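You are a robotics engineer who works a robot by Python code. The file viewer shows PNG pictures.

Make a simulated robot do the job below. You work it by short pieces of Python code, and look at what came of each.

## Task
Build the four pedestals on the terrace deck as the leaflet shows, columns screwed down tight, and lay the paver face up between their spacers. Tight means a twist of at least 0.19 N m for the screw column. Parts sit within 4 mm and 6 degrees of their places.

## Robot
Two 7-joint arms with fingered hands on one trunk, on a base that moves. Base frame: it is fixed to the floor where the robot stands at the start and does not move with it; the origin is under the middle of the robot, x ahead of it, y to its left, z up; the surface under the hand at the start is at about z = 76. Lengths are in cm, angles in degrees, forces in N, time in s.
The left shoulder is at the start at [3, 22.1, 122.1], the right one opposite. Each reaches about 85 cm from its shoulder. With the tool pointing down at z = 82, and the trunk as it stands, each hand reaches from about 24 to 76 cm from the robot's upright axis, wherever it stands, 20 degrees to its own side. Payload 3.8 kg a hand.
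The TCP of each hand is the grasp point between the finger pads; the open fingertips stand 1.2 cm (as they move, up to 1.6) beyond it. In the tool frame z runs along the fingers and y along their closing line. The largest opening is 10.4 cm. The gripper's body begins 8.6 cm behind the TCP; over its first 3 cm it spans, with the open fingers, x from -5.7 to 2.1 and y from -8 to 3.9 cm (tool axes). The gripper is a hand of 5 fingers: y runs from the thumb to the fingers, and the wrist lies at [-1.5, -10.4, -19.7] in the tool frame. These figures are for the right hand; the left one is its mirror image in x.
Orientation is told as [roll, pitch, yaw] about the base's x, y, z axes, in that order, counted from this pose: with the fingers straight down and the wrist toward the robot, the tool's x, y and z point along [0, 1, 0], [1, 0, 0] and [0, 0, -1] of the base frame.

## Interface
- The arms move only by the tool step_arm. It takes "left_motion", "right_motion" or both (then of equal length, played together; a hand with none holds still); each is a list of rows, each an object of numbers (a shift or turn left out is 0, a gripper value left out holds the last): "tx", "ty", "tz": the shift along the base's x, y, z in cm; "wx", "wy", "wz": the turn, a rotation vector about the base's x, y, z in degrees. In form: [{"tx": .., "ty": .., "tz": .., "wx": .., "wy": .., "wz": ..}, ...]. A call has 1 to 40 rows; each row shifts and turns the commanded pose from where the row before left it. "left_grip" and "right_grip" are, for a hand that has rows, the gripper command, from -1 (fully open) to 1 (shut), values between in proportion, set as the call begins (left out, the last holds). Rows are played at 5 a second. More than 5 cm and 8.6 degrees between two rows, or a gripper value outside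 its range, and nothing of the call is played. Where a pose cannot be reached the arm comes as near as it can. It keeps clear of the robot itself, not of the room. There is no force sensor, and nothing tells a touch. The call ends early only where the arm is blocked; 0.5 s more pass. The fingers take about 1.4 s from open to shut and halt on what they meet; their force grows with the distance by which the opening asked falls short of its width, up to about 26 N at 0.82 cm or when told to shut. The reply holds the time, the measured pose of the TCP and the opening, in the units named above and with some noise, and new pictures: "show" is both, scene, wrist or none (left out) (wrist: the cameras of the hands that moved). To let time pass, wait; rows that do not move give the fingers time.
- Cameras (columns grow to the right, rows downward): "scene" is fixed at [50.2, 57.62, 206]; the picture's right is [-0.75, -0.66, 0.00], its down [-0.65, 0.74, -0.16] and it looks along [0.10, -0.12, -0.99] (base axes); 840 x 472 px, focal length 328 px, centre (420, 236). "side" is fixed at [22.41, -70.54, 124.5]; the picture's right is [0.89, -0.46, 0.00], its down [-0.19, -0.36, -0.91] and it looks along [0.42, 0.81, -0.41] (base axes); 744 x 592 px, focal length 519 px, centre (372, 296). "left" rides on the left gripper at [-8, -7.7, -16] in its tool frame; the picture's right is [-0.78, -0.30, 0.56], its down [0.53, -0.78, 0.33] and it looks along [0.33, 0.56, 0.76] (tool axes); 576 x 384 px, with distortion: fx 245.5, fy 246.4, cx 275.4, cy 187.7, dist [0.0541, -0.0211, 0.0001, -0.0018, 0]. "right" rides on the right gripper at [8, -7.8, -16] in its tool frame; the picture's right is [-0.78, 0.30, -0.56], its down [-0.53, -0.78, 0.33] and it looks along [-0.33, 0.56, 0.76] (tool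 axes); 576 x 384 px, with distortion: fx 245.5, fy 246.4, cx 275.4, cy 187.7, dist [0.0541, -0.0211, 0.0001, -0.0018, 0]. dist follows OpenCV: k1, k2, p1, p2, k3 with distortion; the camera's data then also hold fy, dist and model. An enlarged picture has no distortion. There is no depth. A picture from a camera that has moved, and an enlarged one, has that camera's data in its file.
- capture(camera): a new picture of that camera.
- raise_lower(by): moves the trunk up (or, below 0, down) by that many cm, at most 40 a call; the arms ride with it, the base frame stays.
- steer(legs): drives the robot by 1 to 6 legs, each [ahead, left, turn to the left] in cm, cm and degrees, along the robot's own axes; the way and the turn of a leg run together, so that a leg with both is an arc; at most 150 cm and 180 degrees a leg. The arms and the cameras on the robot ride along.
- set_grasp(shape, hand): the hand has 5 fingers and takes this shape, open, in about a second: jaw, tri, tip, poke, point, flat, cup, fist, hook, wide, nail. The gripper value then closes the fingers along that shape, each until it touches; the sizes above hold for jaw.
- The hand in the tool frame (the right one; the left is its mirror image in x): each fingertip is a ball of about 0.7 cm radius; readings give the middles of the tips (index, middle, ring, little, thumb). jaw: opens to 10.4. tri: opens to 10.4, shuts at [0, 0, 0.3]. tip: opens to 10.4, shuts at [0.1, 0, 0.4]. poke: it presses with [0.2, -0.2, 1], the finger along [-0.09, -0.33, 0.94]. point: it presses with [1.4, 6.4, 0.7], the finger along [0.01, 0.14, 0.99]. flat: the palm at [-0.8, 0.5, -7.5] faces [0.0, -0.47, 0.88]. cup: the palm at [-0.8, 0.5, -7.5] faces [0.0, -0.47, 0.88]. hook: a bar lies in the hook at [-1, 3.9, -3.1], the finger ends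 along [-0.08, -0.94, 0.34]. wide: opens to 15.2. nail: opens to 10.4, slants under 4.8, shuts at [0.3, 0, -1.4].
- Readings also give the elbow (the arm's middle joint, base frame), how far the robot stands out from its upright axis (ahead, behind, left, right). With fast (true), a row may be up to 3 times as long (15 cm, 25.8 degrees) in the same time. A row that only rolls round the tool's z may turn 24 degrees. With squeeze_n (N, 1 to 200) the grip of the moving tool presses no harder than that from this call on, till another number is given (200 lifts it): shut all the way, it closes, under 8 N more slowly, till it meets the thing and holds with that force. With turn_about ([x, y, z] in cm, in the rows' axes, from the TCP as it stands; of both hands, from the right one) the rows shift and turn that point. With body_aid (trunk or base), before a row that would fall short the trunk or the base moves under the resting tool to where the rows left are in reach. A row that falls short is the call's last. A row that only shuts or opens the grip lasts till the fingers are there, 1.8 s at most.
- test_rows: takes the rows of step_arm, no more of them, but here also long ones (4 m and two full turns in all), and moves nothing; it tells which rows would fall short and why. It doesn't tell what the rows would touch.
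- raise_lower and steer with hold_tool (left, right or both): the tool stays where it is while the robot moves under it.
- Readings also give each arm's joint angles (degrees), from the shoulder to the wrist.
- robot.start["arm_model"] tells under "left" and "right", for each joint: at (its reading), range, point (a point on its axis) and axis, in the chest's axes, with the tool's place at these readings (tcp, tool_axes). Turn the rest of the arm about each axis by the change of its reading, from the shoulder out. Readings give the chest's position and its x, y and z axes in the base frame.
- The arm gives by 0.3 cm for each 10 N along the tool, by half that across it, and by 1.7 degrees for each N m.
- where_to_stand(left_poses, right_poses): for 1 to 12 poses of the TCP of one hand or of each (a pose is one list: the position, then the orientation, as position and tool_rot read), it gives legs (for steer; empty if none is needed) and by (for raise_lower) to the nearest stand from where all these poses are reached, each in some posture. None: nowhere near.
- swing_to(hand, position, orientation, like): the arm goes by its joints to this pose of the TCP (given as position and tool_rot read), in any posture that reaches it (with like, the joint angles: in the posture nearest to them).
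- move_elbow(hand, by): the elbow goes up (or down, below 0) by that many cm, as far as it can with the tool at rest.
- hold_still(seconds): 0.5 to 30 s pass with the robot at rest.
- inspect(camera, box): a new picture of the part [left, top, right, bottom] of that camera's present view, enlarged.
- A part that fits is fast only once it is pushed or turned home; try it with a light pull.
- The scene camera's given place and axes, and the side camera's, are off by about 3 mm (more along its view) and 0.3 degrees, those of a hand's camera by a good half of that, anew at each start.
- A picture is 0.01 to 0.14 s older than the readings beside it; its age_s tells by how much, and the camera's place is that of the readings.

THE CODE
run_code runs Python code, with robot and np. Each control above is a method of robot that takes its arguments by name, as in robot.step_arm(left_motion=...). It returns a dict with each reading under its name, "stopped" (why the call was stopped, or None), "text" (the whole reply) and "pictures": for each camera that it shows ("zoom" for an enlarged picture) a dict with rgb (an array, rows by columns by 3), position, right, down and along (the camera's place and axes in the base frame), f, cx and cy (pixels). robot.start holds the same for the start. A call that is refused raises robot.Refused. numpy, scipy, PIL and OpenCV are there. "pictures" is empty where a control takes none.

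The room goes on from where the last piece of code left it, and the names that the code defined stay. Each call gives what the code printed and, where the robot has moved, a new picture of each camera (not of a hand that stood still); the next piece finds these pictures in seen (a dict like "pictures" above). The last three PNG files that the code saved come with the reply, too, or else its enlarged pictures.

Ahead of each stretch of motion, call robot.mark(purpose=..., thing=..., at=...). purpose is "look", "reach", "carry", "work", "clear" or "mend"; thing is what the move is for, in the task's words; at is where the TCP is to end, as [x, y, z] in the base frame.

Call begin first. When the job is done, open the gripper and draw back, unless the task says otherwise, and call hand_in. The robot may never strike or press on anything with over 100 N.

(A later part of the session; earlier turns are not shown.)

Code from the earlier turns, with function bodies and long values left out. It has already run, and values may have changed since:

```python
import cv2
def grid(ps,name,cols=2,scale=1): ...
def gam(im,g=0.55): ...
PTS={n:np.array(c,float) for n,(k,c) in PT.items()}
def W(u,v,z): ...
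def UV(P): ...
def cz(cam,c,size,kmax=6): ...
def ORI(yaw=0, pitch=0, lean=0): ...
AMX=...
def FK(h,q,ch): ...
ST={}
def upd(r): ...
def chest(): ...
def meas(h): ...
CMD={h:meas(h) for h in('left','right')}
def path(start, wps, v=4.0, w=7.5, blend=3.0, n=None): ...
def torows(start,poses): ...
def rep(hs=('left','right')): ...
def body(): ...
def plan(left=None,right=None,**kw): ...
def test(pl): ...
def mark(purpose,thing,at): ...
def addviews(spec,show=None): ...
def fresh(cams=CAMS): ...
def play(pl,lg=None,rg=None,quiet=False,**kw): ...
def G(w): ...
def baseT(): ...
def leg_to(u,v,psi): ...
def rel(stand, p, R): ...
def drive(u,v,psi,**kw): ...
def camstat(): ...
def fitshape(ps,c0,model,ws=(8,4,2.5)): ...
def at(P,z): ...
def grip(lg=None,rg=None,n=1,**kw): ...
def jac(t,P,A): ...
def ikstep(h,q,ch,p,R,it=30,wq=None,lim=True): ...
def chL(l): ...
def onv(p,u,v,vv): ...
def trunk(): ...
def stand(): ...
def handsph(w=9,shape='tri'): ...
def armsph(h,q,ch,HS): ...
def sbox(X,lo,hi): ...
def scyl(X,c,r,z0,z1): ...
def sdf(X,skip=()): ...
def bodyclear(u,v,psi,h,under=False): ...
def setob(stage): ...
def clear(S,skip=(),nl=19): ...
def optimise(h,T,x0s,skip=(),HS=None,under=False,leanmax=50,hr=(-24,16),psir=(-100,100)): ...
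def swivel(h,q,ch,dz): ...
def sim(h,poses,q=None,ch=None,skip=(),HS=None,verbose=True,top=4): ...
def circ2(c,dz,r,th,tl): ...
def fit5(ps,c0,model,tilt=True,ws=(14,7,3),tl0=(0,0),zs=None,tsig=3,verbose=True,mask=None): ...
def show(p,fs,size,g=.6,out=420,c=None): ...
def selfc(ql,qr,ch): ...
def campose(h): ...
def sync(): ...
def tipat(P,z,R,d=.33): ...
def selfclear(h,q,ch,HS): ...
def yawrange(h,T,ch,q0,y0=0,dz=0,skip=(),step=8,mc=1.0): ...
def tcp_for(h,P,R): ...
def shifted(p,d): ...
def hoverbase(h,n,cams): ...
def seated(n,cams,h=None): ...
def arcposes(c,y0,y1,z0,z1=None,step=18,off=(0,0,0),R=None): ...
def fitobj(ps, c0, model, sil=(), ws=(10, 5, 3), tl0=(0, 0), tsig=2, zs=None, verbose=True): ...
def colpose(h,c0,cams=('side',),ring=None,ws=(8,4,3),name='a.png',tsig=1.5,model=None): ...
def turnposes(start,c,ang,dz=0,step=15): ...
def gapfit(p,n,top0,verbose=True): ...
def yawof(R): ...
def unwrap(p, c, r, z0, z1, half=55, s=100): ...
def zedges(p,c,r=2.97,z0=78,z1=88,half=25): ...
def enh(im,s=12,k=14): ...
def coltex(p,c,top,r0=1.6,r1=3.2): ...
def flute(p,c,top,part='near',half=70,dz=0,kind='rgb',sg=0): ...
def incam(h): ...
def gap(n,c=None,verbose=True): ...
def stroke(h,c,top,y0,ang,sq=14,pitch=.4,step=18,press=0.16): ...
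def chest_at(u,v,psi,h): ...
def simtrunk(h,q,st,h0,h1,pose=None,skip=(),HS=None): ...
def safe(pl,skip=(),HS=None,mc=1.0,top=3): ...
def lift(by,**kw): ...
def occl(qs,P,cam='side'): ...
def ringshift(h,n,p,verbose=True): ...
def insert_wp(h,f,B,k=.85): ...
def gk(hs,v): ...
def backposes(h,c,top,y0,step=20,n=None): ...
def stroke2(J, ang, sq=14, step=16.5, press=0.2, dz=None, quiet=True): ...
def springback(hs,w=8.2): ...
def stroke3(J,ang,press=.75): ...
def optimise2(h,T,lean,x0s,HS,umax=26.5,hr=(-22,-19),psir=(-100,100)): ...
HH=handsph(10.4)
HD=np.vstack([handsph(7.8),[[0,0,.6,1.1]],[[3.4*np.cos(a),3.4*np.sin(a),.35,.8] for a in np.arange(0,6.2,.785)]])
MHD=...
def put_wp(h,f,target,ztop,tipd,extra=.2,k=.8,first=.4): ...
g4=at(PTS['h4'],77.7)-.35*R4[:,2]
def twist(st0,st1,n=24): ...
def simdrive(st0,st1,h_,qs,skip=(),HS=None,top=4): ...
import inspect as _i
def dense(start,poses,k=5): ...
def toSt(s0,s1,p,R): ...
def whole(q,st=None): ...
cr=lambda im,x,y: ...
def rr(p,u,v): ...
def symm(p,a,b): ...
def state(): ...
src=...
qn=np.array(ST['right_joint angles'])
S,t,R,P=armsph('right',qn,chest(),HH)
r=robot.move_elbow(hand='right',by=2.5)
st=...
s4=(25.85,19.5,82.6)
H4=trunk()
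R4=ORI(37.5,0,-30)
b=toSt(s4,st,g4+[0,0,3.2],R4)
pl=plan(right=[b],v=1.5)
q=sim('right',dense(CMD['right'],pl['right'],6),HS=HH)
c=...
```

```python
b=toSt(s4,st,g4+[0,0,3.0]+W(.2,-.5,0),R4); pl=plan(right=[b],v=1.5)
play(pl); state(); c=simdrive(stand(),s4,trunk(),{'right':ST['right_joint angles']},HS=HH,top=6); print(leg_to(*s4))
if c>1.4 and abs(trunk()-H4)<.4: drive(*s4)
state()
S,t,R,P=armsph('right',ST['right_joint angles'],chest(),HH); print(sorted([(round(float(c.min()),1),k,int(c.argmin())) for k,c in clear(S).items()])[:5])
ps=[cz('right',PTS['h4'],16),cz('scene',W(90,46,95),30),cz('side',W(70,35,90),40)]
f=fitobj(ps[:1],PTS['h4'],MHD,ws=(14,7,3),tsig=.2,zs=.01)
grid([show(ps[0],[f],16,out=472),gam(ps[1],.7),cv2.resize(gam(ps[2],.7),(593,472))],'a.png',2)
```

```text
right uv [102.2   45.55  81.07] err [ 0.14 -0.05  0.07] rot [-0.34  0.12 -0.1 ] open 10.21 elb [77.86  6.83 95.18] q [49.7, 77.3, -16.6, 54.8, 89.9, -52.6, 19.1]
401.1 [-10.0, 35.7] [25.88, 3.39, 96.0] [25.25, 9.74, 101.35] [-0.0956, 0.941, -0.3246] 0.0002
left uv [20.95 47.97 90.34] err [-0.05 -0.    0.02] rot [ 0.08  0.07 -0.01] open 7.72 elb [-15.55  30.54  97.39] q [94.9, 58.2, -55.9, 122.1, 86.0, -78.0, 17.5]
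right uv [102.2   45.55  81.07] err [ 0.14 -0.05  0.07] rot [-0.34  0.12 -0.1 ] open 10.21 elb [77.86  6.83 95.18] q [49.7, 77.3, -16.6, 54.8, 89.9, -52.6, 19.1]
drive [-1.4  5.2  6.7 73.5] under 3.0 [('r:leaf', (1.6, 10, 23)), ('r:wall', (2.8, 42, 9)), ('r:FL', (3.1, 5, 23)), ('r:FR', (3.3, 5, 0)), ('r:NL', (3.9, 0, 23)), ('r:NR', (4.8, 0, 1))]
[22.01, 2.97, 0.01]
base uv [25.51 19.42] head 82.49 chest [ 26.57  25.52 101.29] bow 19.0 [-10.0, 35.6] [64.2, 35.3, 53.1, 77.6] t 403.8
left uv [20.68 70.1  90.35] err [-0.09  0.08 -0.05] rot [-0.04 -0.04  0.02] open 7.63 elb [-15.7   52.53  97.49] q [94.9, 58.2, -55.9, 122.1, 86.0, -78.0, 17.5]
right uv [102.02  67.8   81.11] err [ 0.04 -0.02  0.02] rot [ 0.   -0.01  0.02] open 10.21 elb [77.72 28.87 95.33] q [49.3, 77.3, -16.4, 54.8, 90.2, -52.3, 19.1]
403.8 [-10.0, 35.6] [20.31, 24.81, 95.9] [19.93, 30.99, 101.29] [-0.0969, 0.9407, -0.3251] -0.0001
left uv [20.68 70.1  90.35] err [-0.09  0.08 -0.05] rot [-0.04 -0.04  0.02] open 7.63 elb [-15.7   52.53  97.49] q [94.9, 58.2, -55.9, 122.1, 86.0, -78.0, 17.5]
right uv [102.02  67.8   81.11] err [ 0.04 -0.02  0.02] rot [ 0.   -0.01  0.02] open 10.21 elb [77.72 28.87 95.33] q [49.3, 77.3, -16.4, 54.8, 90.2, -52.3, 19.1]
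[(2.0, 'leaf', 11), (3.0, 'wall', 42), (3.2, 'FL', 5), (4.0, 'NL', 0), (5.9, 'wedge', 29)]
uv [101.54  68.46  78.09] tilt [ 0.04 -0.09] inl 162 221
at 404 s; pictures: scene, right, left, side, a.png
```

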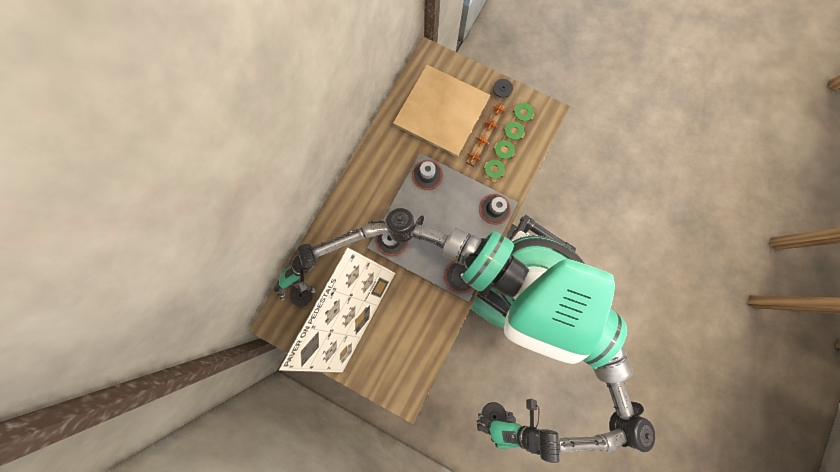

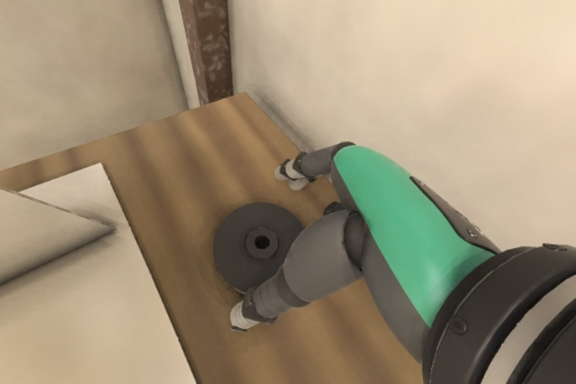

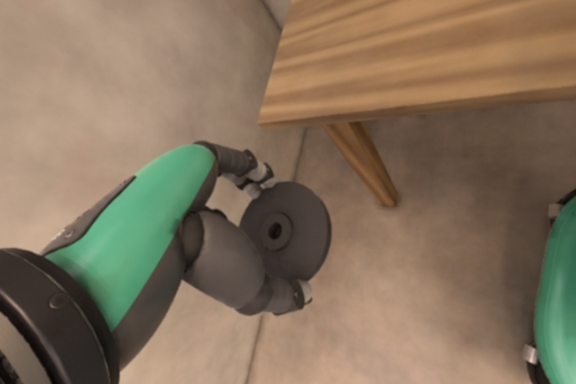

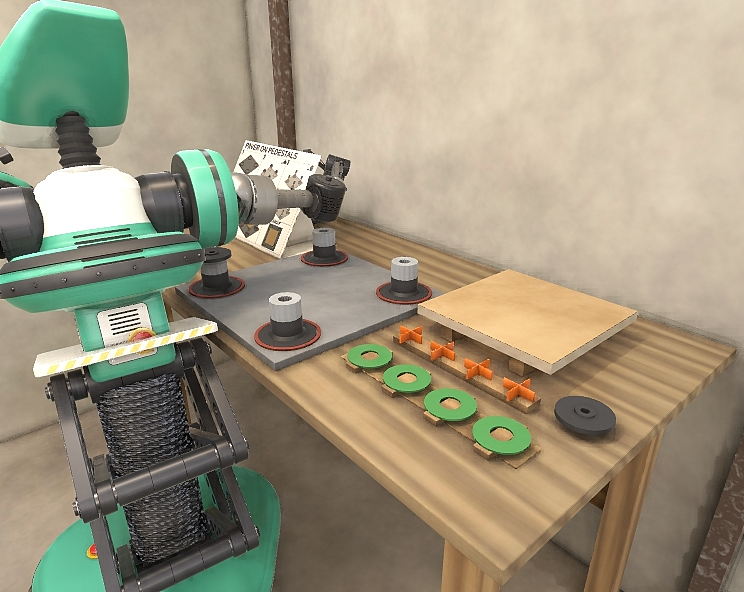

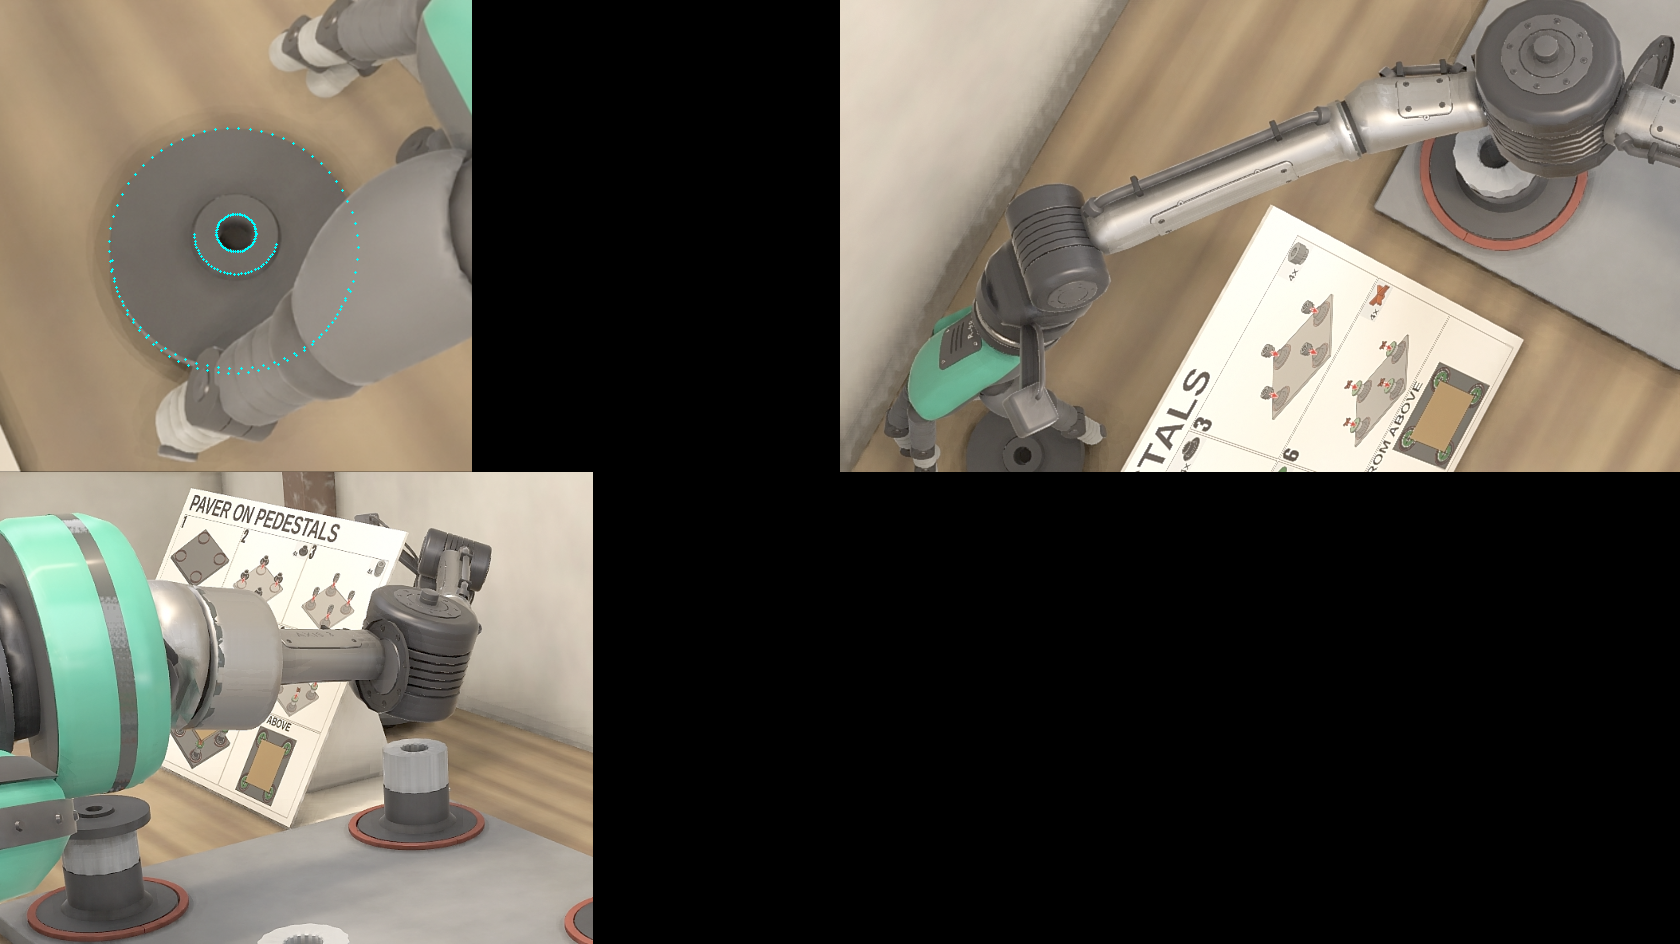

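```python
R4=ORI(37.5,0,-30); g4=tipat(W(101.57,68.44,0),77.68,R4,.35)+.1*R4[:,1]; print(UV(g4))
pl=plan(right=[(g4+[0,0,1.4],R4),(g4,R4)],v=1.1,blend=0)
sim('right',dense(CMD['right'],pl['right'],5),HS=HH,top=6)
if min(v[0] for v in sim.last['worst'].values())>1.2:
    play(pl); state(); sync()
    p=cz('right',PTS['h4'],16); f=fitobj([p],PTS['h4'],MHD,ws=(14,7,3),tsig=.2,zs=.01)
    tips=np.array(ST['right_fingertips'])@CMD['right'][1].T+CMD['right'][0]; print(UV(tips[0]),UV(tips[1]),UV(tips[4]))
    grid([show(p,[f],16,out=472),gam(cz('scene',PTS['h4'],20),.7)],'a.png',2)
```

```text
[101.76  68.36  77.98]
right err 0.0 q [ 48.  75. -17.  53.  90. -49.  17.] margin 51 j4 el [78. 29. 94.] [('leaf', (1.9, 10, 9)), ('FL', (2.0, 5, 19)), ('wall', (3.0, 42, 0)), ('NL', (4.0, 0, 0)), ('table', (4.8, 23, 19)), ('wedge', (5.1, 29, 18))]
right uv [101.62  68.43  78.01] err [-0.14  0.07  0.03] rot [-0.12  0.16 -0.01] open 10.21 elb [77.75 29.37 93.93] q [48.1, 74.5, -16.7, 53.3, 89.7, -49.6, 17.8]
405.0 [-10.0, 35.6] [20.31, 24.79, 95.9] [19.96, 31.1, 101.4] [-0.0969, 0.9409, -0.3247] 0.0001
left uv [20.69 70.04 90.39] err [-0.08  0.02 -0.01] rot [0.04 0.02 0.02] open 7.42 elb [-15.7   52.53  97.49] q [94.9, 58.2, -55.9, 122.1, 86.0, -78.0, 17.5]
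right uv [101.62  68.43  78.01] err [-0.14  0.07  0.03] rot [-0.12  0.16 -0.01] open 10.21 elb [77.75 29.37 93.93] q [48.1, 74.5, -16.7, 53.3, 89.7, -49.6, 17.8]
uv [101.66  68.48  78.09] tilt [-0.03 -0.02] inl 180 218
[105.8   72.63  78.07] [106.77  71.61  77.17] [96.85 64.86 77.84]
at 405 s; pictures: scene, right, side, a.png
```

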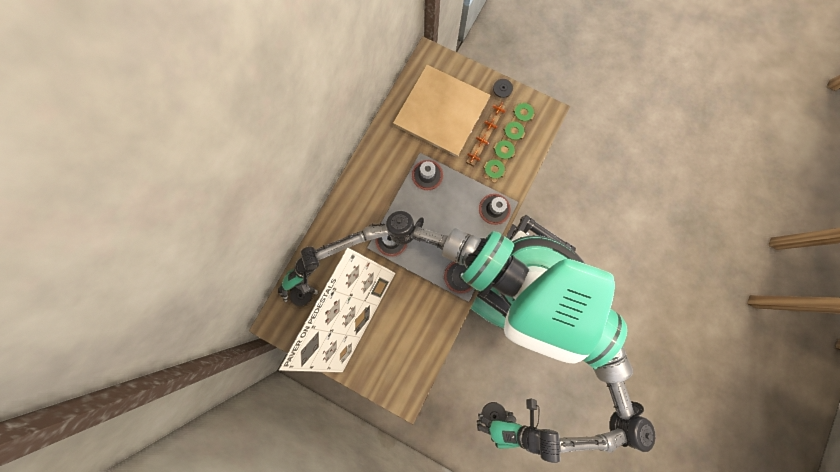

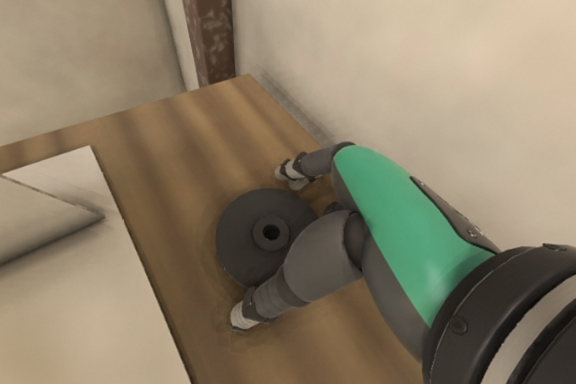

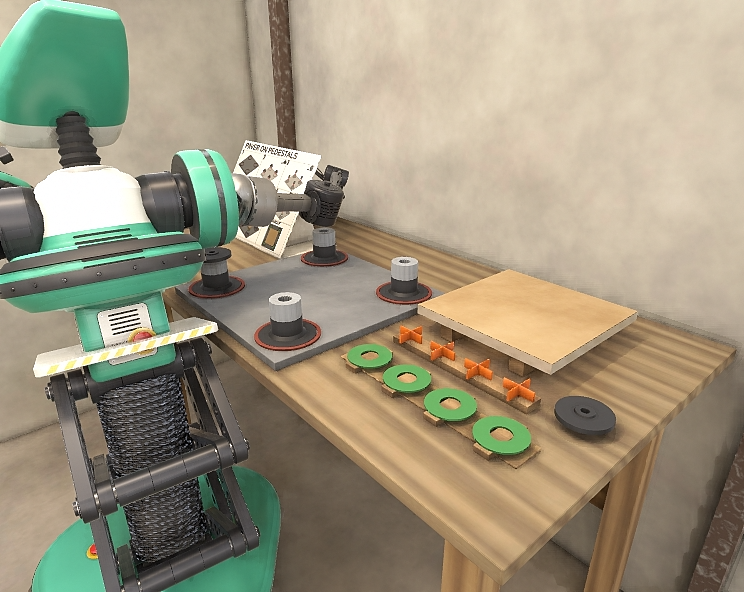

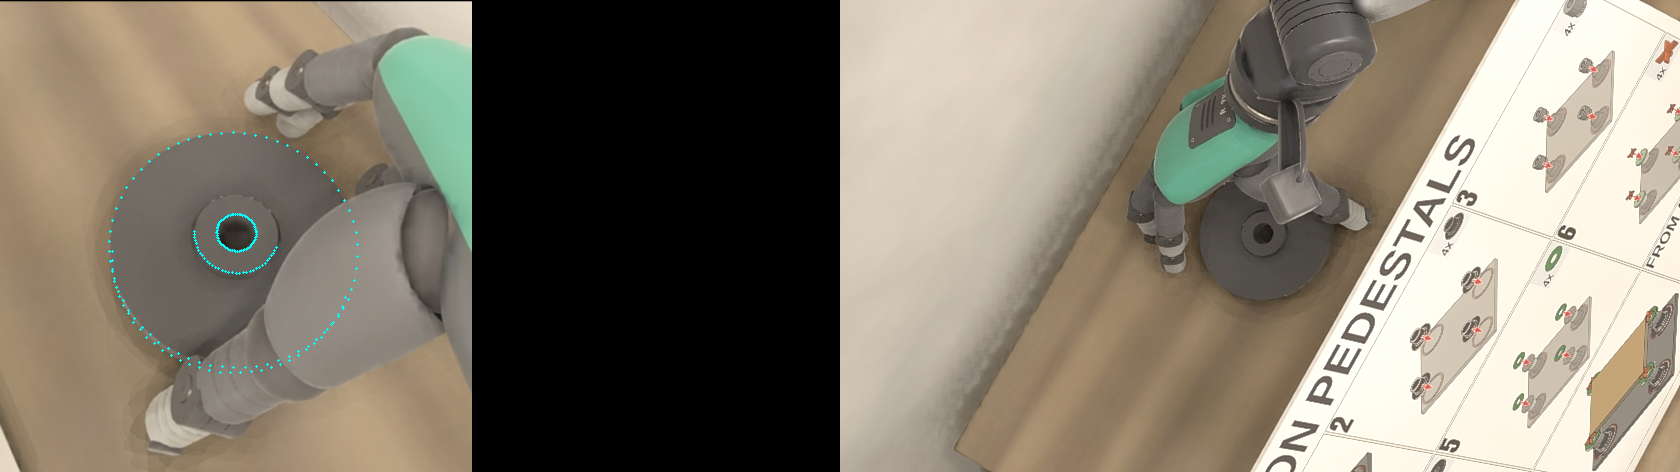

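```python
grip(rg=1,squeeze_n=10); sync()
p=cz('right',PTS['h4'],16); f=fitobj([p],PTS['h4'],MHD,ws=(14,7,3),tsig=2,zs=.1); im1=show(p,[f],14,out=472)
if 7.2<ST['right_opening']<8.5 and np.degrees(np.linalg.norm(f['tl']))<5:
    mark('carry','head',at(PTS['FR'],86))
    pl=plan(right=[(CMD['right'][0]+W(.2,-.6,3.4),None)],v=1.3); sim('right',dense(CMD['right'],pl['right'],5),HS=HH,top=4); play(pl); sync()
    c=CMD['right'][0]; p=cz('right',c,16); f=fitobj([p,cz('scene',c,16)],f['c']+W(.2,-.6,3.4),MHD,ws=(14,7,3),tsig=3); print(CMD['right'][1].T@(f['c']-c), ST['right_fingertips'])
    pL=cz('left',CMD['left'][0],16); fL=fitobj([pL,cz('scene',CMD['left'][0],16)],CMD['left'][0],MHD,ws=(14,7,3),tsig=3); print(CMD['left'][1].T@(fL['c']-CMD['left'][0]),ST['left_fingertips'])
    grid([im1,show(p,[f],14,out=472),show(pL,[fL],14,out=472)],'a.png',3)
else: grid([im1],'a.png',1)
```

```text
right uv [101.64  68.42  78.03] err [-0.08 -0.04  0.07] rot [-0.19  0.01 -0.21] open 7.86 elb [77.75 29.37 93.93] q [48.1, 74.6, -16.7, 53.3, 89.6, -49.5, 17.8]
right tips [[0.82, 4.52, 0.33], [-0.8, 4.56, 0.42], [-2.44, -0.69, -5.56], [-3.65, -0.85, -6.22], [0.05, -4.86, 0.32]]
uv [101.68  68.44  78.11] tilt [-0.69  0.03] inl 182 217
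right err 0.0 q [ 49.  77. -16.  55.  90. -53.  19.] margin 51 j4 el [78. 29. 95.] [('leaf', (1.8, 11, 18)), ('FL', (2.1, 5, 0)), ('wall', (3.0, 42, 16)), ('NL', (4.1, 0, 0))]
right uv [102.18  67.71  81.32] err [ 0.25 -0.14 -0.06] rot [-0.07  0.04 -0.09] open 7.75 elb [77.77 29.01 95.14] q [49.0, 77.4, -15.5, 55.0, 89.8, -52.8, 19.2]
uv [101.96  67.75  81.69] tilt [-2.87 -1.66] inl 380 451
[ 0.27 -0.12 -0.24] [[0.9, 4.54, 0.42], [-0.8, 4.56, 0.42], [-2.46, -0.61, -6.43], [-3.7, -0.54, -6.85], [0.02, -4.6, 0.28]]
uv [20.92 70.28 90.45] tilt [-1.7  2.1] inl 374 504
[ 0.07  0.32 -0.05] [[-0.74, 4.72, 0.38], [0.88, 4.7, 0.35], [2.43, -0.35, -6.46], [3.73, -0.59, -7.15], [0.17, -4.45, 0.3]]
at 407 s; pictures: scene, right, side, a.png
```

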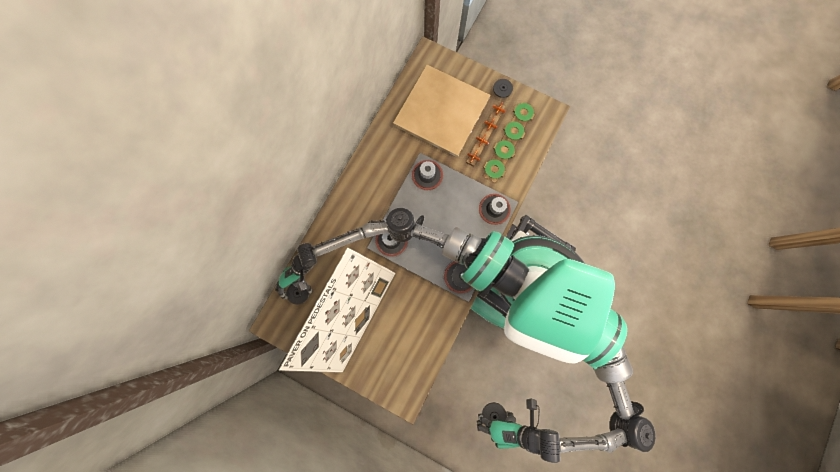

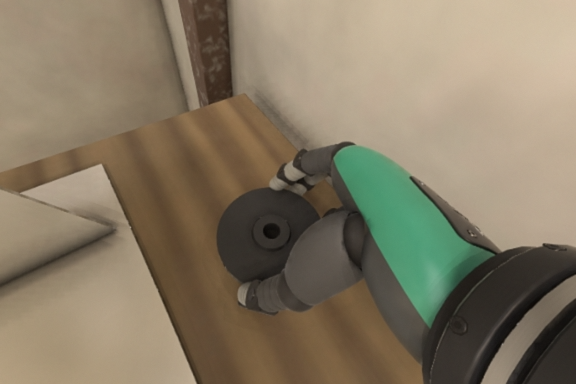

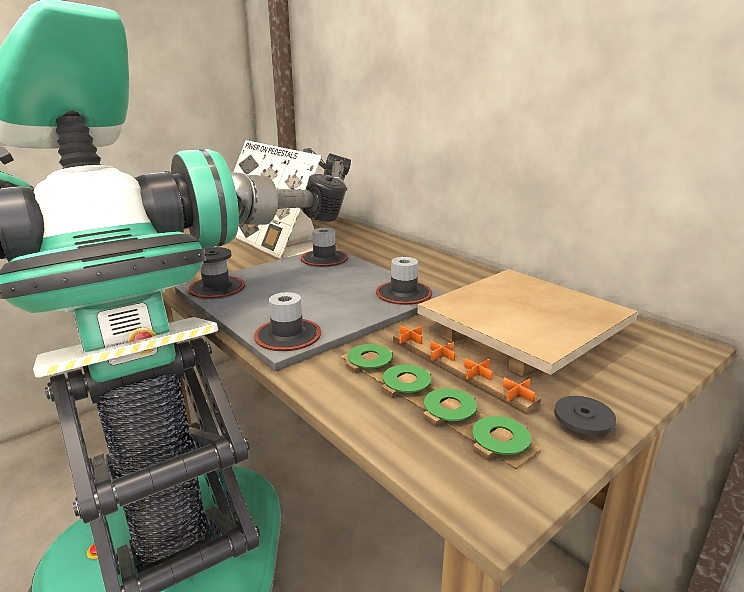

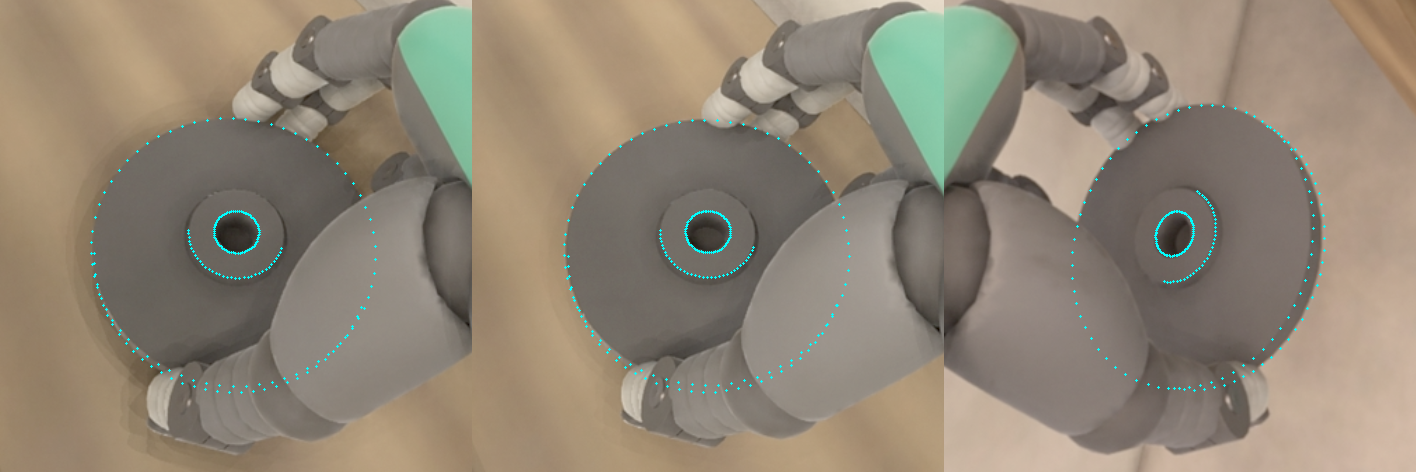

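```python
st=stand(); sb=(25.3,-1.5,82.5); H=trunk(); qR=np.array(ST['right_joint angles']); qL=np.array(ST['left_joint angles'])
HS2={'right':HD,'left':HD}
simdrive(st,sb,H,{'right':qR,'left':qL},HS=HS2,top=6)
PE={n:at(PTS[n],86.3) for n in('NR','FR','FL','NL')}
def seqposes(start):
    W_=[]; R45=ORI(45)
    def pp(a,Ra,b,Rb): return [(at(a,91),Ra),(a,Ra),(at(a,91),Ra),(at(b,91),Rb),(b,Rb),(at(b,91),Rb)]
    RF=ORI(10,0,-30)
    W_+=[(at(PE['FR'],91),RF),(PE['FR'],RF),(at(PE['FR'],92),RF)]+pp(PTS['h1'],ORI(5),PE['NR'],ORI(30))
    for i,n in enumerate(('FL','NL','FR','NR')): W_+=pp(PTS['p%d'%(i+1)],R45,PE[n],R45)
    for i,n in enumerate(('FL','NL','FR','NR')): W_+=pp(W(67.56,-12.6-8*i,78.6),R45,PE[n]+[0,0,1.3],R45)
    return dense(start,W_,5)
for P1,yw in [((92,36,93),50),((88,30,94),60),((90,34,95),40)]:
  a=toSt(st,sb,*CMD['right']); tgt=(W(*P1),ORI(yw,0,-30)); print('==',P1,yw)
  q1=sim('right',dense(a,[(a[0]+W(-.5,-2,5),a[1]),tgt],8),q=qR,ch=chest_at(*sb,H),HS=HD,top=3)
  for s5,H5 in [((19.5,10,12),0),((19.5,8,12),-4)]:
    simdrive(sb,s5,H,{'right':q1,'left':qL},HS=HS2,top=4); print([bodyclear(*s5,hh)[0].round(1) for hh in(-19,-13,-6,0)])
    q2=simtrunk('right',q1,s5,H,H5,HS=HD); ch=chest_at(*s5,H5); a2=FK('right',q2,ch)[:2]; print(UV(a2[0]).round(0),round(yawof(a2[1])))
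    sim('right',seqposes(a2),q=q2,ch=ch,skip=('NR','FR','FL','NL'),HS=handsph(7),top=3); qs=sim.last['qs']; print(qs.min(0).round(0),qs.max(0).round(0))
```

```text
drive [-1.   5.4  8.1 73.5] under 3.4 [('r:leaf', (1.7, 10, 0)), ('r:wall', (3.1, 42, 2)), ('r:FL', (3.3, 5, 0)), ('r:FR', (3.8, 5, 23)), ('r:NL', (4.0, 0, 0)), ('r:NR', (4.9, 0, 23))]
== (92, 36, 93) 50
right err 0.0 q [ 60. 122. -52.  89. 142. -45.   4.] margin 22 j5 el [ 74.  -5. 111.] [('wall', (3.1, 42, 0)), ('FR', (4.0, 5, 0)), ('NR', (4.9, 0, 15))]
drive [-2.5  5.5  8.1 83.7] under 3.7 [('l:NL', (3.8, 54, 18)), ('r:NR', (4.8, 0, 3)), ('r:leaf', (6.6, 47, 0)), ('r:wall', (7.9, 42, 6))]
[np.float64(0.8), np.float64(1.7), np.float64(2.9), np.float64(3.8)]
trunk right err 0.0 [ 49.  94. -71.  75. 138. -26.  -6.] [ 34. -40. 122.] [('paver', (9.4, 52)), ('NR', (12.3, 0)), ('deck', (14.1, 0))]
[ 77. -40.  93.] -20
right err 7.6 q [ 118.   59. -145.  137.   38.  -35.   67.] margin 1 j3 el [ 48. -32. 127.] [('paver', (-0.5, 43, 234)), ('leaf', (5.3, 31, 194)), ('table', (5.6, 27, 144))]
[  37.  -11. -146.   26.   13.  -64.  -98.] [131. 129. -63. 142. 154.  -9. 104.]
drive [-2.9  5.5  8.1 85.3] under 3.6 [('l:NL', (3.1, 54, 17)), ('r:NR', (4.8, 0, 3)), ('r:leaf', (6.6, 47, 0)), ('r:wall', (7.6, 35, 8))]
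[np.float64(0.8), np.float64(1.7), np.float64(2.9), np.float64(3.8)]
trunk right err 0.0 [ 51. 101. -67.  81. 136. -29.  -2.] [ 33. -42. 121.] [('paver', (10.1, 52)), ('NR', (13.2, 0)), ('deck', (14.4, 0))]
[ 77. -42.  93.] -20
right err 34.7 q [-60. 127.  50. 131.  68. -42.  51.] margin 1 j1 el [ 51. -30. 124.] [('paver', (-0.5, 43, 264)), ('table', (5.6, 27, 144)), ('deck', (9.4, 32, 54))]
[ -65.   52. -106.   79.  -94.  -74.  -62.] [ 75. 146.  61. 142. 138.  57. 170.]
== (88, 30, 94) 60
right err 0.0 q [ 71. 130. -61.  96. 149. -53.  -9.] margin 15 j5 el [ 71.  -9. 112.] [('wall', (3.1, 42, 0)), ('FR', (4.0, 5, 0)), ('NR', (4.9, 0, 15))]
drive [-2.5  5.5  8.1 83.7] under 3.7 [('l:NL', (3.8, 54, 18)), ('r:NR', (4.8, 0, 3)), ('r:FL', (8.2, 46, 0)), ('l:FL', (8.6, 37, 23))]
[np.float64(0.8), np.float64(1.7), np.float64(2.9), np.float64(3.8)]
trunk right err 0.0 [ 65. 105. -89.  87. 147. -31. -23.] [ 29. -40. 125.] [('paver', (10.3, 50)), ('NR', (12.3, 0)), ('deck', (14.1, 0))]
[ 70. -39.  94.] -10
right err 7.6 q [ 118.   59. -145.  137.   38.  -35.   67.] margin 1 j3 el [ 48. -32. 127.] [('paver', (-0.5, 43, 234)), ('leaf', (5.3, 31, 194)), ('table', (5.6, 27, 144))]
[  43.  -11. -146.   26.   13.  -64.  -98.] [132. 129. -68. 142. 155.  -9.  99.]
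drive [-2.9  5.5  8.1 85.3] under 3.6 [('l:NL', (3.1, 54, 17)), ('r:NR', (4.8, 0, 3)), ('r:FL', (8.2, 46, 0)), ('r:FR', (8.9, 29, 8))]
[np.float64(0.8), np.float64(1.7), np.float64(2.9), np.float64(3.8)]
trunk right err 0.0 [ 65. 111. -82.  91. 145. -34. -18.] [ 28. -42. 122.] [('paver', (10.9, 50)), ('NR', (13.2, 0)), ('deck', (14.4, 0))]
[ 70. -41.  94.] -10
right err 13.6 q [ 134.   43. -145.  131.   69.  -30.   59.] margin 1 j3 el [ 52. -27. 129.] [('paver', (-0.5, 43, 264)), ('leaf', (5.3, 31, 194)), ('table', (5.6, 27, 144))]
[  31.  -19. -146.   38.   34.  -81.  -74.] [154. 141. -46. 142. 137. -12. 120.]
== (90, 34, 95) 40
right err 0.0 q [ 61. 133. -54. 101. 137. -37.  19.] margin 13 j2 el [ 70.  -8. 115.] [('wall', (3.1, 42, 0)), ('FR', (4.0, 5, 0)), ('NR', (4.9, 0, 15))]
drive [-2.5  5.5  8.1 83.7] under 3.7 [('l:NL', (3.8, 54, 18)), ('r:NR', (4.8, 0, 3)), ('r:leaf', (7.0, 47, 0)), ('l:FL', (8.6, 37, 23))]
[np.float64(0.8), np.float64(1.7), np.float64(2.9), np.float64(3.8)]
trunk right err 0.0 [ 34. 106. -62.  92. 120. -13.  25.] [ 31. -40. 128.] [('paver', (10.9, 51)), ('NR', (12.3, 0)), ('deck', (14.1, 0))]
[ 75. -39.  95.] -31
right err 36.3 q [ 118.   59. -145.  137.   38.  -35.   67.] margin 1 j3 el [ 48. -32. 127.] [('paver', (-0.5, 43, 234)), ('leaf', (5.3, 31, 194)), ('table', (5.6, 27, 144))]
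[ -61.  -10. -146.   30.   14.  -64.  -98.] [132. 146.  40. 142. 152.  48.  92.]
drive [-2.9  5.5  8.1 85.3] under 3.6 [('l:NL', (3.1, 54, 17)), ('r:NR', (4.8, 0, 3)), ('r:leaf', (7.0, 47, 0)), ('r:FL', (9.1, 29, 0))]
[np.float64(0.8), np.float64(1.7), np.float64(2.9), np.float64(3.8)]
trunk right err 0.0 [ 40. 113. -63.  97. 124. -17.  24.] [ 31. -41. 126.] [('paver', (11.5, 52)), ('NR', (13.2, 0)), ('deck', (14.4, 0))]
[ 75. -41.  95.] -31
right err 13.6 q [ 134.   43. -145.  131.   69.  -30.   59.] margin 1 j3 el [ 52. -27. 129.] [('paver', (-0.5, 43, 264)), ('leaf', (5.3, 31, 194)), ('table', (5.6, 27, 144))]
[ -63.  -19. -146.   38.   34.  -81.  -74.] [149. 145.  37. 142. 131.  28. 120.]
at 407 s; pictures: none, as the robot has not moved
```

```python
import time
def qsim(h,poses,q,ch):
    qs=[]; em=0
    for p,R in poses:
        q,e,P=ikstep(h,q,ch,p,R,it=4); qs.append(q); em=max(em,e)
    return np.array(qs),em
def score(qs,em,h='right'):
    rng=AMX[h]['rng']; mg=np.minimum(qs-rng[:,0],rng[:,1]-qs).min(0); mg[3]=min(qs[:,3].min()-18,146-qs[:,3].max())
    return min(mg.min(),-qs[:,5].max()+5)-10*max(0,em-.3)
XP=[W(67.56,-12.6-8.02*i,78.6) for i in range(4)]; PP=[PTS['p%d'%(i+1)] for i in range(4)]
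def pp(a,Ra,b,Rb): return [(at(a,84),Ra),(a,Ra),(at(a,88),Ra),(at(b,91),Rb),(b,Rb),(at(b,91),Rb)]
def cyc(ya,yb,order=('FL','NL','FR','NR'),src=PP,dz=0):
    o=[]
    for i,n in enumerate(order): o+=pp(src[i],ORI(ya),PE[n]+[0,0,dz],ORI(yb[n]))
    return o
t0=time.time(); res=[]; rs=np.random.RandomState(0)
while time.time()-t0<50:
    s_=(rs.uniform(8,23),rs.uniform(0,32),rs.uniform(-30,40)); hh=rs.uniform(0,15)
    if bodyclear(*s_,hh)[0]<2: continue
    ch=chest_at(*s_,hh); sh=FK('right',qR,ch)[2][1]
    if np.linalg.norm(PE['FL']-10.4*ORI(45)[:,1]+[0,0,21]-sh)>64: continue
    for ya in(-45,45):
        if np.linalg.norm(PP[3]-10.4*ORI(ya)[:,1]+[0,0,19.7]-sh)>64: continue
        yb=dict(FL=45,NL=45,FR=45,NR=45); wp=cyc(ya,yb)
        q,e,P=ikstep('right',[50,50,-70,80,60,-45,20],ch,*wp[0],it=40)
        qs,em=qsim('right',dense(wp[0],wp[1:],3),q,ch); res.append((score(qs,em),ya,np.round(s_,1),round(hh,1),qs.min(0).round(0),qs.max(0).round(0)))
res.sort(key=lambda a:-a[0]); print(len(res))
for x in res[:10]: print(round(x[0]),*x[1:])
print('best with +45'); 
for x in [x for x in res if x[1]==45][:3]: print(round(x[0]),*x[1:])
```

```text
652
10 -45 [21.5 26.7 -2.1] 7.0 [ 23.  -3. -88.  37.  10. -69. -44.] [ 64. 101. -64. 135.  98. -15. 109.]
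10 -45 [20.1 30.7 -5.8] 4.4 [ 29.  -3. -87.  37.  15. -67. -53.] [ 68.  99. -62. 136. 101. -18. 100.]
10 -45 [20.5 27.  -1. ] 6.3 [ 19.  -2. -87.  36.  11. -69. -45.] [ 65. 102. -59. 136.  97. -14. 109.]
9 -45 [22.3 31.8 -3.8] 6.9 [ 24.   6. -86.  37.  12. -65. -54.] [ 63. 102. -63. 137. 101. -11. 106.]
7 -45 [20.1 30.9 -0.6] 4.8 [ -4.   8. -81.  48.  15. -68. -49.] [ 65. 108. -37. 139.  94.  -7. 107.]
7 -45 [20.1 29.   4.5] 10.4 [-49.   5. -86.  35.   1. -62. -54.] [ 63. 102.  -2. 132.  98.  -8. 118.]
6 -45 [18.7 27.3 11. ] 8.4 [  21.   16. -108.   48.    2.  -64.  -46.] [ 66. 111. -71. 137. 107.  -6. 129.]
6 -45 [19.9 30.7  2.1] 8.9 [-59.   6. -79.  32.   9. -63. -56.] [ 62. 105.   7. 133.  97.  -5. 112.]
6 -45 [19.1 31.7  2.4] 4.4 [ 17.  14. -85.  45.  16. -66. -50.] [ 67. 111. -58. 140. 100.  -4. 112.]
6 -45 [16.5 30.3  8.4] 4.0 [  4.  17. -98.  50.  16. -65. -49.] [ 67. 114. -48. 140. 105.  -3. 117.]
best with +45
-45 45 [19.9 18.8 -5.5] 2.4 [  39.  -13. -114.   28.   25.  -72. -110.] [ 92.  92. -69. 139. 160. -25.  56.]
-51 45 [19.9 14.4 -3.5] 0.2 [ 30. -14. -86.  37.  19. -82. -94.] [ 73.  98. -53. 142. 138. -25.  46.]
-78 45 [19.6 21.2 -2. ] 0.7 [  38.  -12. -109.   19.   20.  -80. -110.] [ 82. 102. -65. 142. 148. -23.  46.]
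at 407 s; pictures: none, as the robot has not moved
```

```python
a=toSt(st,sb,*CMD['right'])
def retreat(P1,yw): 
    return qsim('right',dense(a,[(a[0]+W(-.5,-2,5),a[1]),(W(*P1),ORI(yw,0,-30))],6),qR,chest_at(*sb,H))[0]
def full(x,verbose=False):
    s_=tuple(x[:3]); hh=x[3]; 
    if bodyclear(*s_,hh)[0]<2.5 or min(bodyclear(*s_,k)[0] for k in(-14,-10))<1.0 or hh>15: return -99
    q=retreat((x[4],x[5],93.5),x[6])[-1]; a2=FK('right',q,chest_at(*s_,H))[:2]
    for k in np.linspace(H,hh,8): q,e,P=ikstep('right',q,chest_at(*s_,k),*a2,it=4)
    if e>.3: return -99
    RF=ORI(x[7],0,-30); ch=chest_at(*s_,hh)
    wp=[(at(PE['FR'],91),RF),(PE['FR'],RF),(at(PE['FR'],92),RF)]+pp(PTS['h1'],ORI(x[8]),PE['NR'],ORI(x[9]))
    wp+=cyc(-45,dict(FL=x[10],NL=x[11],FR=x[12],NR=x[13]),ORD)+cyc(-45,dict(FL=45,NL=45,FR=45 if x[14]>0 else -45,NR=45 if x[15]>0 else -45),ORD,XP,1.3)
    poses=dense(a2,wp,3); qs,em=qsim('right',poses,q,ch)
    if verbose: print(UV(a2[0]).round(0),q.round(0),em,qs.min(0).round(0),qs.max(0).round(0)); full.last=(poses,q,ch,qs)
    return score(qs,em)-.01*np.abs(np.diff(qs,axis=0)).sum()/10
ORD=('FL','NL','FR','NR')
x=np.array([19.5,27,-2,6,92,36,50,10,-20,30,45,45,10,30,1,1.]); sig=np.array([1,2,4,1.5,2,2,8,12,10,15,8,15,15,20,1,1]); best=full(x,True); print(best)
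t0=time.time(); n=0
while time.time()-t0<80:
    y=x+sig*rs.randn(16)*(rs.rand(16)<.3); y[8]=np.clip(y[8],-35,15); y[4]=np.clip(y[4],86,96); y[5]=np.clip(y[5],28,38); s=full(y); n+=1
    if s>best: best,x=s,y
print(n,best,x.round(1)); full(x,True)
```

```text
[ 63. -36.  93.] [ 47.  86. -76.  67. 147. -24. -17.] 25.216636281347835 [-65. -12. -79.  26.  -5. -80. -28.] [ 65. 144.  46. 138. 127.   5. 137.]
-254.99684414987343
553 -71.4233545464002 [ 22.   27.   -2.1   6.5  96.   32.1  53.6  14.8 -24.8  55.8  53.9  43.5  10.1  51.3  -0.5   2.7]
[ 62. -40.  93.] [ 39.  84. -71.  54. 161. -35. -35.] 7.309441381477878 [-61.  -4. -82.  30.   2. -86. -29.] [ 62. 113.  11. 137. 142.  -7. 104.]
at 407 s; pictures: none, as the robot has not moved
```

```python
def spokes(x):
    S={}
    for i in (0,3): S['p%d'%i]=[(at(PP[i],84),ORI(-45)),(PP[i],ORI(-45))]; S['x%d'%i]=[(at(XP[i],85),ORI(-45)),(XP[i],ORI(-45))]
    S['h1']=[(at(PTS['h1'],86),ORI(-20)),(PTS['h1'],ORI(-20))]
    for n in('FL','NL','FR','NR'):
        yw={'FL':45,'NL':45,'FR':45 if x[8]>0 else -45,'NR':45 if x[9]>0 else -45}[n]; S[n]=[(at(PE[n],91),ORI(yw)),(PE[n],ORI(yw))]
    return S
def hubscore(x,verbose=False):
    s_=tuple(x[:3]); hh=x[3]
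    if bodyclear(*s_,hh)[0]<2.5 or min(bodyclear(*s_,k)[0] for k in(-14,-10))<1.0 or hh>15: return -99
    ch=chest_at(*s_,hh); hub=(W(x[4],x[5],92),ORI(x[6]))
    q,e,P=ikstep('right',[x[7],60,-75,90,50,-40,40],ch,*hub,it=40); sc=[]
    if verbose: print('hub',q.round(0),UV(P[3]).round(0)); hubscore.q=q
    for k,wp in spokes(x).items():
        qs,em=qsim('right',dense(hub,wp[:1],6)+wp[1:],q,ch); sc.append(score(qs,em)-.2*max(0,qs[:,1].max()-85))
        if verbose: print(k,round(sc[-1]),qs[-1].round(0),'j6max',qs[:,5].max().round(0),np.round(selfclear('right',qs[-1],ch,handsph(7)),1),UV(FK('right',qs[-1],ch)[2][3]).round(0))
    return min(sc)+.05*np.mean(sc)
x=np.array([21,27,-2,6.5,60,0,0,50,1,1.]); sig=np.array([1,2,4,1.5,2,2,8,15,1,1]); best=hubscore(x); print(best)
t0=time.time(); n=0
while time.time()-t0<60:
    y=x+sig*rs.randn(10)*(rs.rand(10)<.4); y[4]=np.clip(y[4],56,66); y[5]=np.clip(y[5],-8,4); s=hubscore(y); n+=1
    if s>best: best,x=s,y
print(n,best,x.round(1)); hubscore(x,True); XH=x.copy()
```

```text
-67.73859361407563
1112 7.371497543656441 [ 21.5  17.7   0.8   3.8  66.   -5.2 -29.4  83.8  -0.6  -2.5]
hub [ 76.  62. -98. 122.  33. -81. 102.] [ 40. -29. 121.]
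p0 20 [  60.   64. -109.  116.   15.  -75.  127.] j6max -75.0 [ 3.8 20.4] [ 37. -29. 117.]
x0 26 [  65.   56. -103.   99.   26.  -70.  116.] j6max -70.0 [ 4.1 22.8] [ 41. -27. 117.]
p3 20 [  65.   86. -113.   88.   22.  -30.  106.] j6max -30.0 [ 5.8 25.6] [ 28. -33. 123.]
x3 26 [  66.   72. -105.   79.   36.  -37.   95.] j6max -37.0 [ 5.6 24.8] [ 34. -31. 120.]
h1 21 [ 55.  62. -93.  39. 127. -18. -23.] j6max -18.0 [ 5.9 23.2] [ 37. -29. 116.]
FL 9 [ 72. -14. -93.  27.  80. -36.  -3.] j6max -36.0 [5.5 8.1] [ 50.   6. 116.]
NL 17 [  71.    9. -109.  109.   25.  -64.   75.] j6max -64.0 [4.4 5.4] [ 51.  -6. 114.]
FR 30 [ 73.  24. -95.  71.  39. -80. 105.] j6max -80.0 [ 3.4 17.9] [ 50. -13. 117.]
NR 6 [  76.   40. -119.  134.   33. -104.  149.] j6max -86.0 [1.4 3.7] [ 47. -21. 118.]
at 407 s; pictures: none, as the robot has not moved
```

```python
def pp2(a,Ra,b,Rb): return [(at(a,85),Ra),(a,Ra),(at(a,90),Ra),(at(b,91),Rb),(b,Rb),(at(b,91),Rb)]
def wps(h,x):
    if h=='right':
        RF=ORI(x[7],0,-30); R=ORI(45)
        wp=[(at(PE['FR'],91),RF),(PE['FR'],RF),(at(PE['FR'],92),RF)]+pp2(PTS['h1'],ORI(10),PE['NR'],ORI(40))
        return wp+pp2(PP[2],R,PE['FR'],R)+pp2(PP[3],R,PE['NR'],R)+pp2(XP[2],R,PE['FR'],R)+pp2(XP[3],R,PE['NR'],R)
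    R=ORI(-45); RF=ORI(x[8])
    return [(at(PE['FL'],91),RF),(PE['FL'],RF),(at(PE['FL'],92),RF)]+pp2(PP[0],R,PE['FL'],RF)+pp2(PP[1],R,PE['NL'],R)+pp2(XP[0],R,PE['FL'],ORI(45*np.sign(x[9])))+pp2(XP[1],R,PE['NL'],R)
def full2(x,verbose=False):
    s_=tuple(x[:3]); hh=x[3]
    if bodyclear(*s_,hh)[0]<2.5 or min(bodyclear(*s_,k)[0] for k in(-14,-10))<1.0 or hh>15: return -99
    sc=[]; ch=chest_at(*s_,hh); full2.last={}
    for h in('right','left'):
        q=retreat((x[4],x[5],93.5),x[6])[-1] if h=='right' else qL; a2=FK(h,q,chest_at(*s_,H))[:2]
        for k in np.linspace(H,hh,8): q,e,P=ikstep(h,q,chest_at(*s_,k),*a2,it=4)
        if e>.3: return -99
        poses=dense(a2,wps(h,x),3); qs,em=qsim(h,poses,q,ch); sc.append(score(qs,em,h)-.2*max(0,qs[6:,1].max()-80)); full2.last[h]=(poses,qs,ch)
        if verbose: print(h,round(sc[-1]),UV(a2[0]).round(0),q.round(0),round(em,2),qs.min(0).round(0),qs.max(0).round(0))
    return min(sc)+.1*max(sc)
x=np.array([19.5,0,0,0,92,36,50,10,-20,-1.]); sig=np.array([1,2,4,1.5,2,2,8,12,15,1]); best=full2(x,True); print(best)
t0=time.time(); n=0
while time.time()-t0<70:
    y=x+sig*rs.randn(10)*(rs.rand(10)<.35); y[4]=np.clip(y[4],86,95); y[5]=np.clip(y[5],28,38); s=full2(y); n+=1
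    if s>best: best,x=s,y
print(n,best,x.round(1)); full2(x,True); X2=x.copy()
```

```text
right 1 [ 65. -61.  93.] [ 49.  95. -71.  76. 137. -27.  -5.] 0.32 [  44.   13. -109.   59.   22.  -74.  -76.] [ 93.  99. -60. 141. 134. -18.  66.]
left -28 [69. 12. 90.] [ 66.  52. -76. 104.  69. -50.   7.] 3.02 [  54.   -6. -119.   54.   24.  -69.  -54.] [ 93. 112. -70. 141. 111. -27.  50.]
-28.169582841343694
373 5.716963006493445 [15.5 -0.5  2.2 -1.7 95.  28.  61.8 26.1  9.3 -3. ]
right 5 [ 56. -64.  93.] [ 65. 100. -87.  67. 157. -46. -35.] 0.19 [ 50.  11. -87.  42.  28. -75. -69.] [ 79.  98. -68. 137. 129. -22.  54.]
left 5 [65. 13. 90.] [ 68.  54. -74. 107.  70. -53.   8.] 0.47 [ 60. -11. -95.  30.  31. -66. -63.] [ 79. 103. -67. 134. 106. -32.  49.]
at 407 s; pictures: none, as the robot has not moved
```

```python
t_,R_,P,A=FK('right',qR,chest()); print(np.linalg.norm(P[3]-P[1]),np.linalg.norm(P[5]-P[3]),R_.T@(P[5]-t_))
for h in('right','left'):
    poses,qs,ch=full2.last[h]
    for i in range(2,len(poses),3):
        if (i//3)%3==1: print(h,UV(poses[i][0]).round(0),round(yawof(poses[i][1])),qs[i].round(0),qs[i-3,3].round(0),UV(FK(h,qs[i],ch)[2][3]).round(0),np.round(selfclear(h,qs[i],ch,handsph(7)),1))
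    print(UV(FK(h,qs[0],ch)[2][1]))
```

```text
29.34586776789583 32.935735701989415 [ -1.51 -10.45 -19.73]
right [81.  3. 86.] 26 [ 70.  12. -69.  42.  94. -44.  -2.] 50.0 [ 47. -25. 109.] [ 5.2 15.3]
right [ 70. -46.  78.] 10 [ 55.  71. -76.  73.  93. -26. -12.] 81.0 [ 31. -49. 113.] [ 5.8 24.5]
right [50.  3. 86.] 40 [ 59.  39. -85. 128.  28. -70.  54.] 132.0 [ 41. -38. 106.] [4.1 6. ]
right [ 57. -32.  78.] 45 [ 55.  82. -87. 105.  98. -22. -35.] 114.0 [ 26. -51. 116.] [ 5.9 25.4]
right [81.  3. 86.] 45 [ 75.  11. -77.  49.  74. -47.  -7.] 54.0 [ 48. -24. 111.] [ 5.1 15.4]
right [ 57. -41.  78.] 45 [ 50.  86. -82.  93. 129. -29. -69.] 101.0 [ 25. -51. 117.] [ 5.6 25.6]
right [50.  3. 86.] 45 [ 57.  40. -83. 128.  30. -67.  47.] 132.0 [ 40. -38. 106.] [4.2 5.8]
right [ 68. -29.  79.] 45 [ 57.  65. -77.  87.  96. -34. -33.] 95.0 [ 33. -47. 112.] [ 5.5 23.9]
right [81.  3. 86.] 45 [ 75.  11. -78.  49.  74. -46.  -7.] 54.0 [ 48. -24. 111.] [ 5.1 15.5]
right [ 68. -37.  79.] 45 [ 53.  68. -71.  78. 111. -39. -54.] 86.0 [ 31. -48. 112.] [ 5.3 24.1]
right [50.  3. 86.] 45 [ 58.  40. -84. 128.  30. -67.  48.] 132.0 [ 40. -38. 106.] [4.3 5.8]
[ 19.94 -22.63 120.31]
left [81. 33. 86.] 9 [ 70.  44. -72.  66.  52. -51.  36.] 70.0 [ 39.  41. 111.] [ 5.  21.8]
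left [ 58. -13.  78.] -45 [ 60.  14. -90.  91.  31. -52.  42.] 100.0 [ 42.  27. 103.] [ 5.  13.9]
left [81. 33. 86.] 9 [ 69.  44. -72.  66.  52. -51.  36.] 70.0 [ 39.  41. 111.] [ 5.  21.8]
left [ 57. -22.  78.] -45 [ 61.  -4. -92.  73.  32. -52.  44.] 82.0 [ 42.  17. 104.] [5. 9.]
left [50. 33. 86.] -45 [ 68.  98. -91. 121. 103. -32. -39.] 125.0 [ 16.  51. 121.] [ 5.6 22.8]
left [ 68. -13.  79.] -45 [ 66.   6. -88.  68.  49. -44.  25.] 76.0 [ 44.  23. 106.] [ 5.3 12.8]
left [81. 33. 86.] -45 [ 75.  32. -67.  30. 104. -60. -63.] 38.0 [ 43.  36. 112.] [ 3.2 20.2]
left [ 68. -21.  79.] -45 [ 69. -11. -92.  49.  53. -41.  24.] 59.0 [ 44.  14. 108.] [5.4 8.3]
left [50. 33. 86.] -45 [ 72.  98. -95. 121. 103. -32. -39.] 125.0 [ 16.  51. 121.] [ 5.6 22.8]
[ 18.23  21.56 120.32]
at 407 s; pictures: none, as the robot has not moved
```

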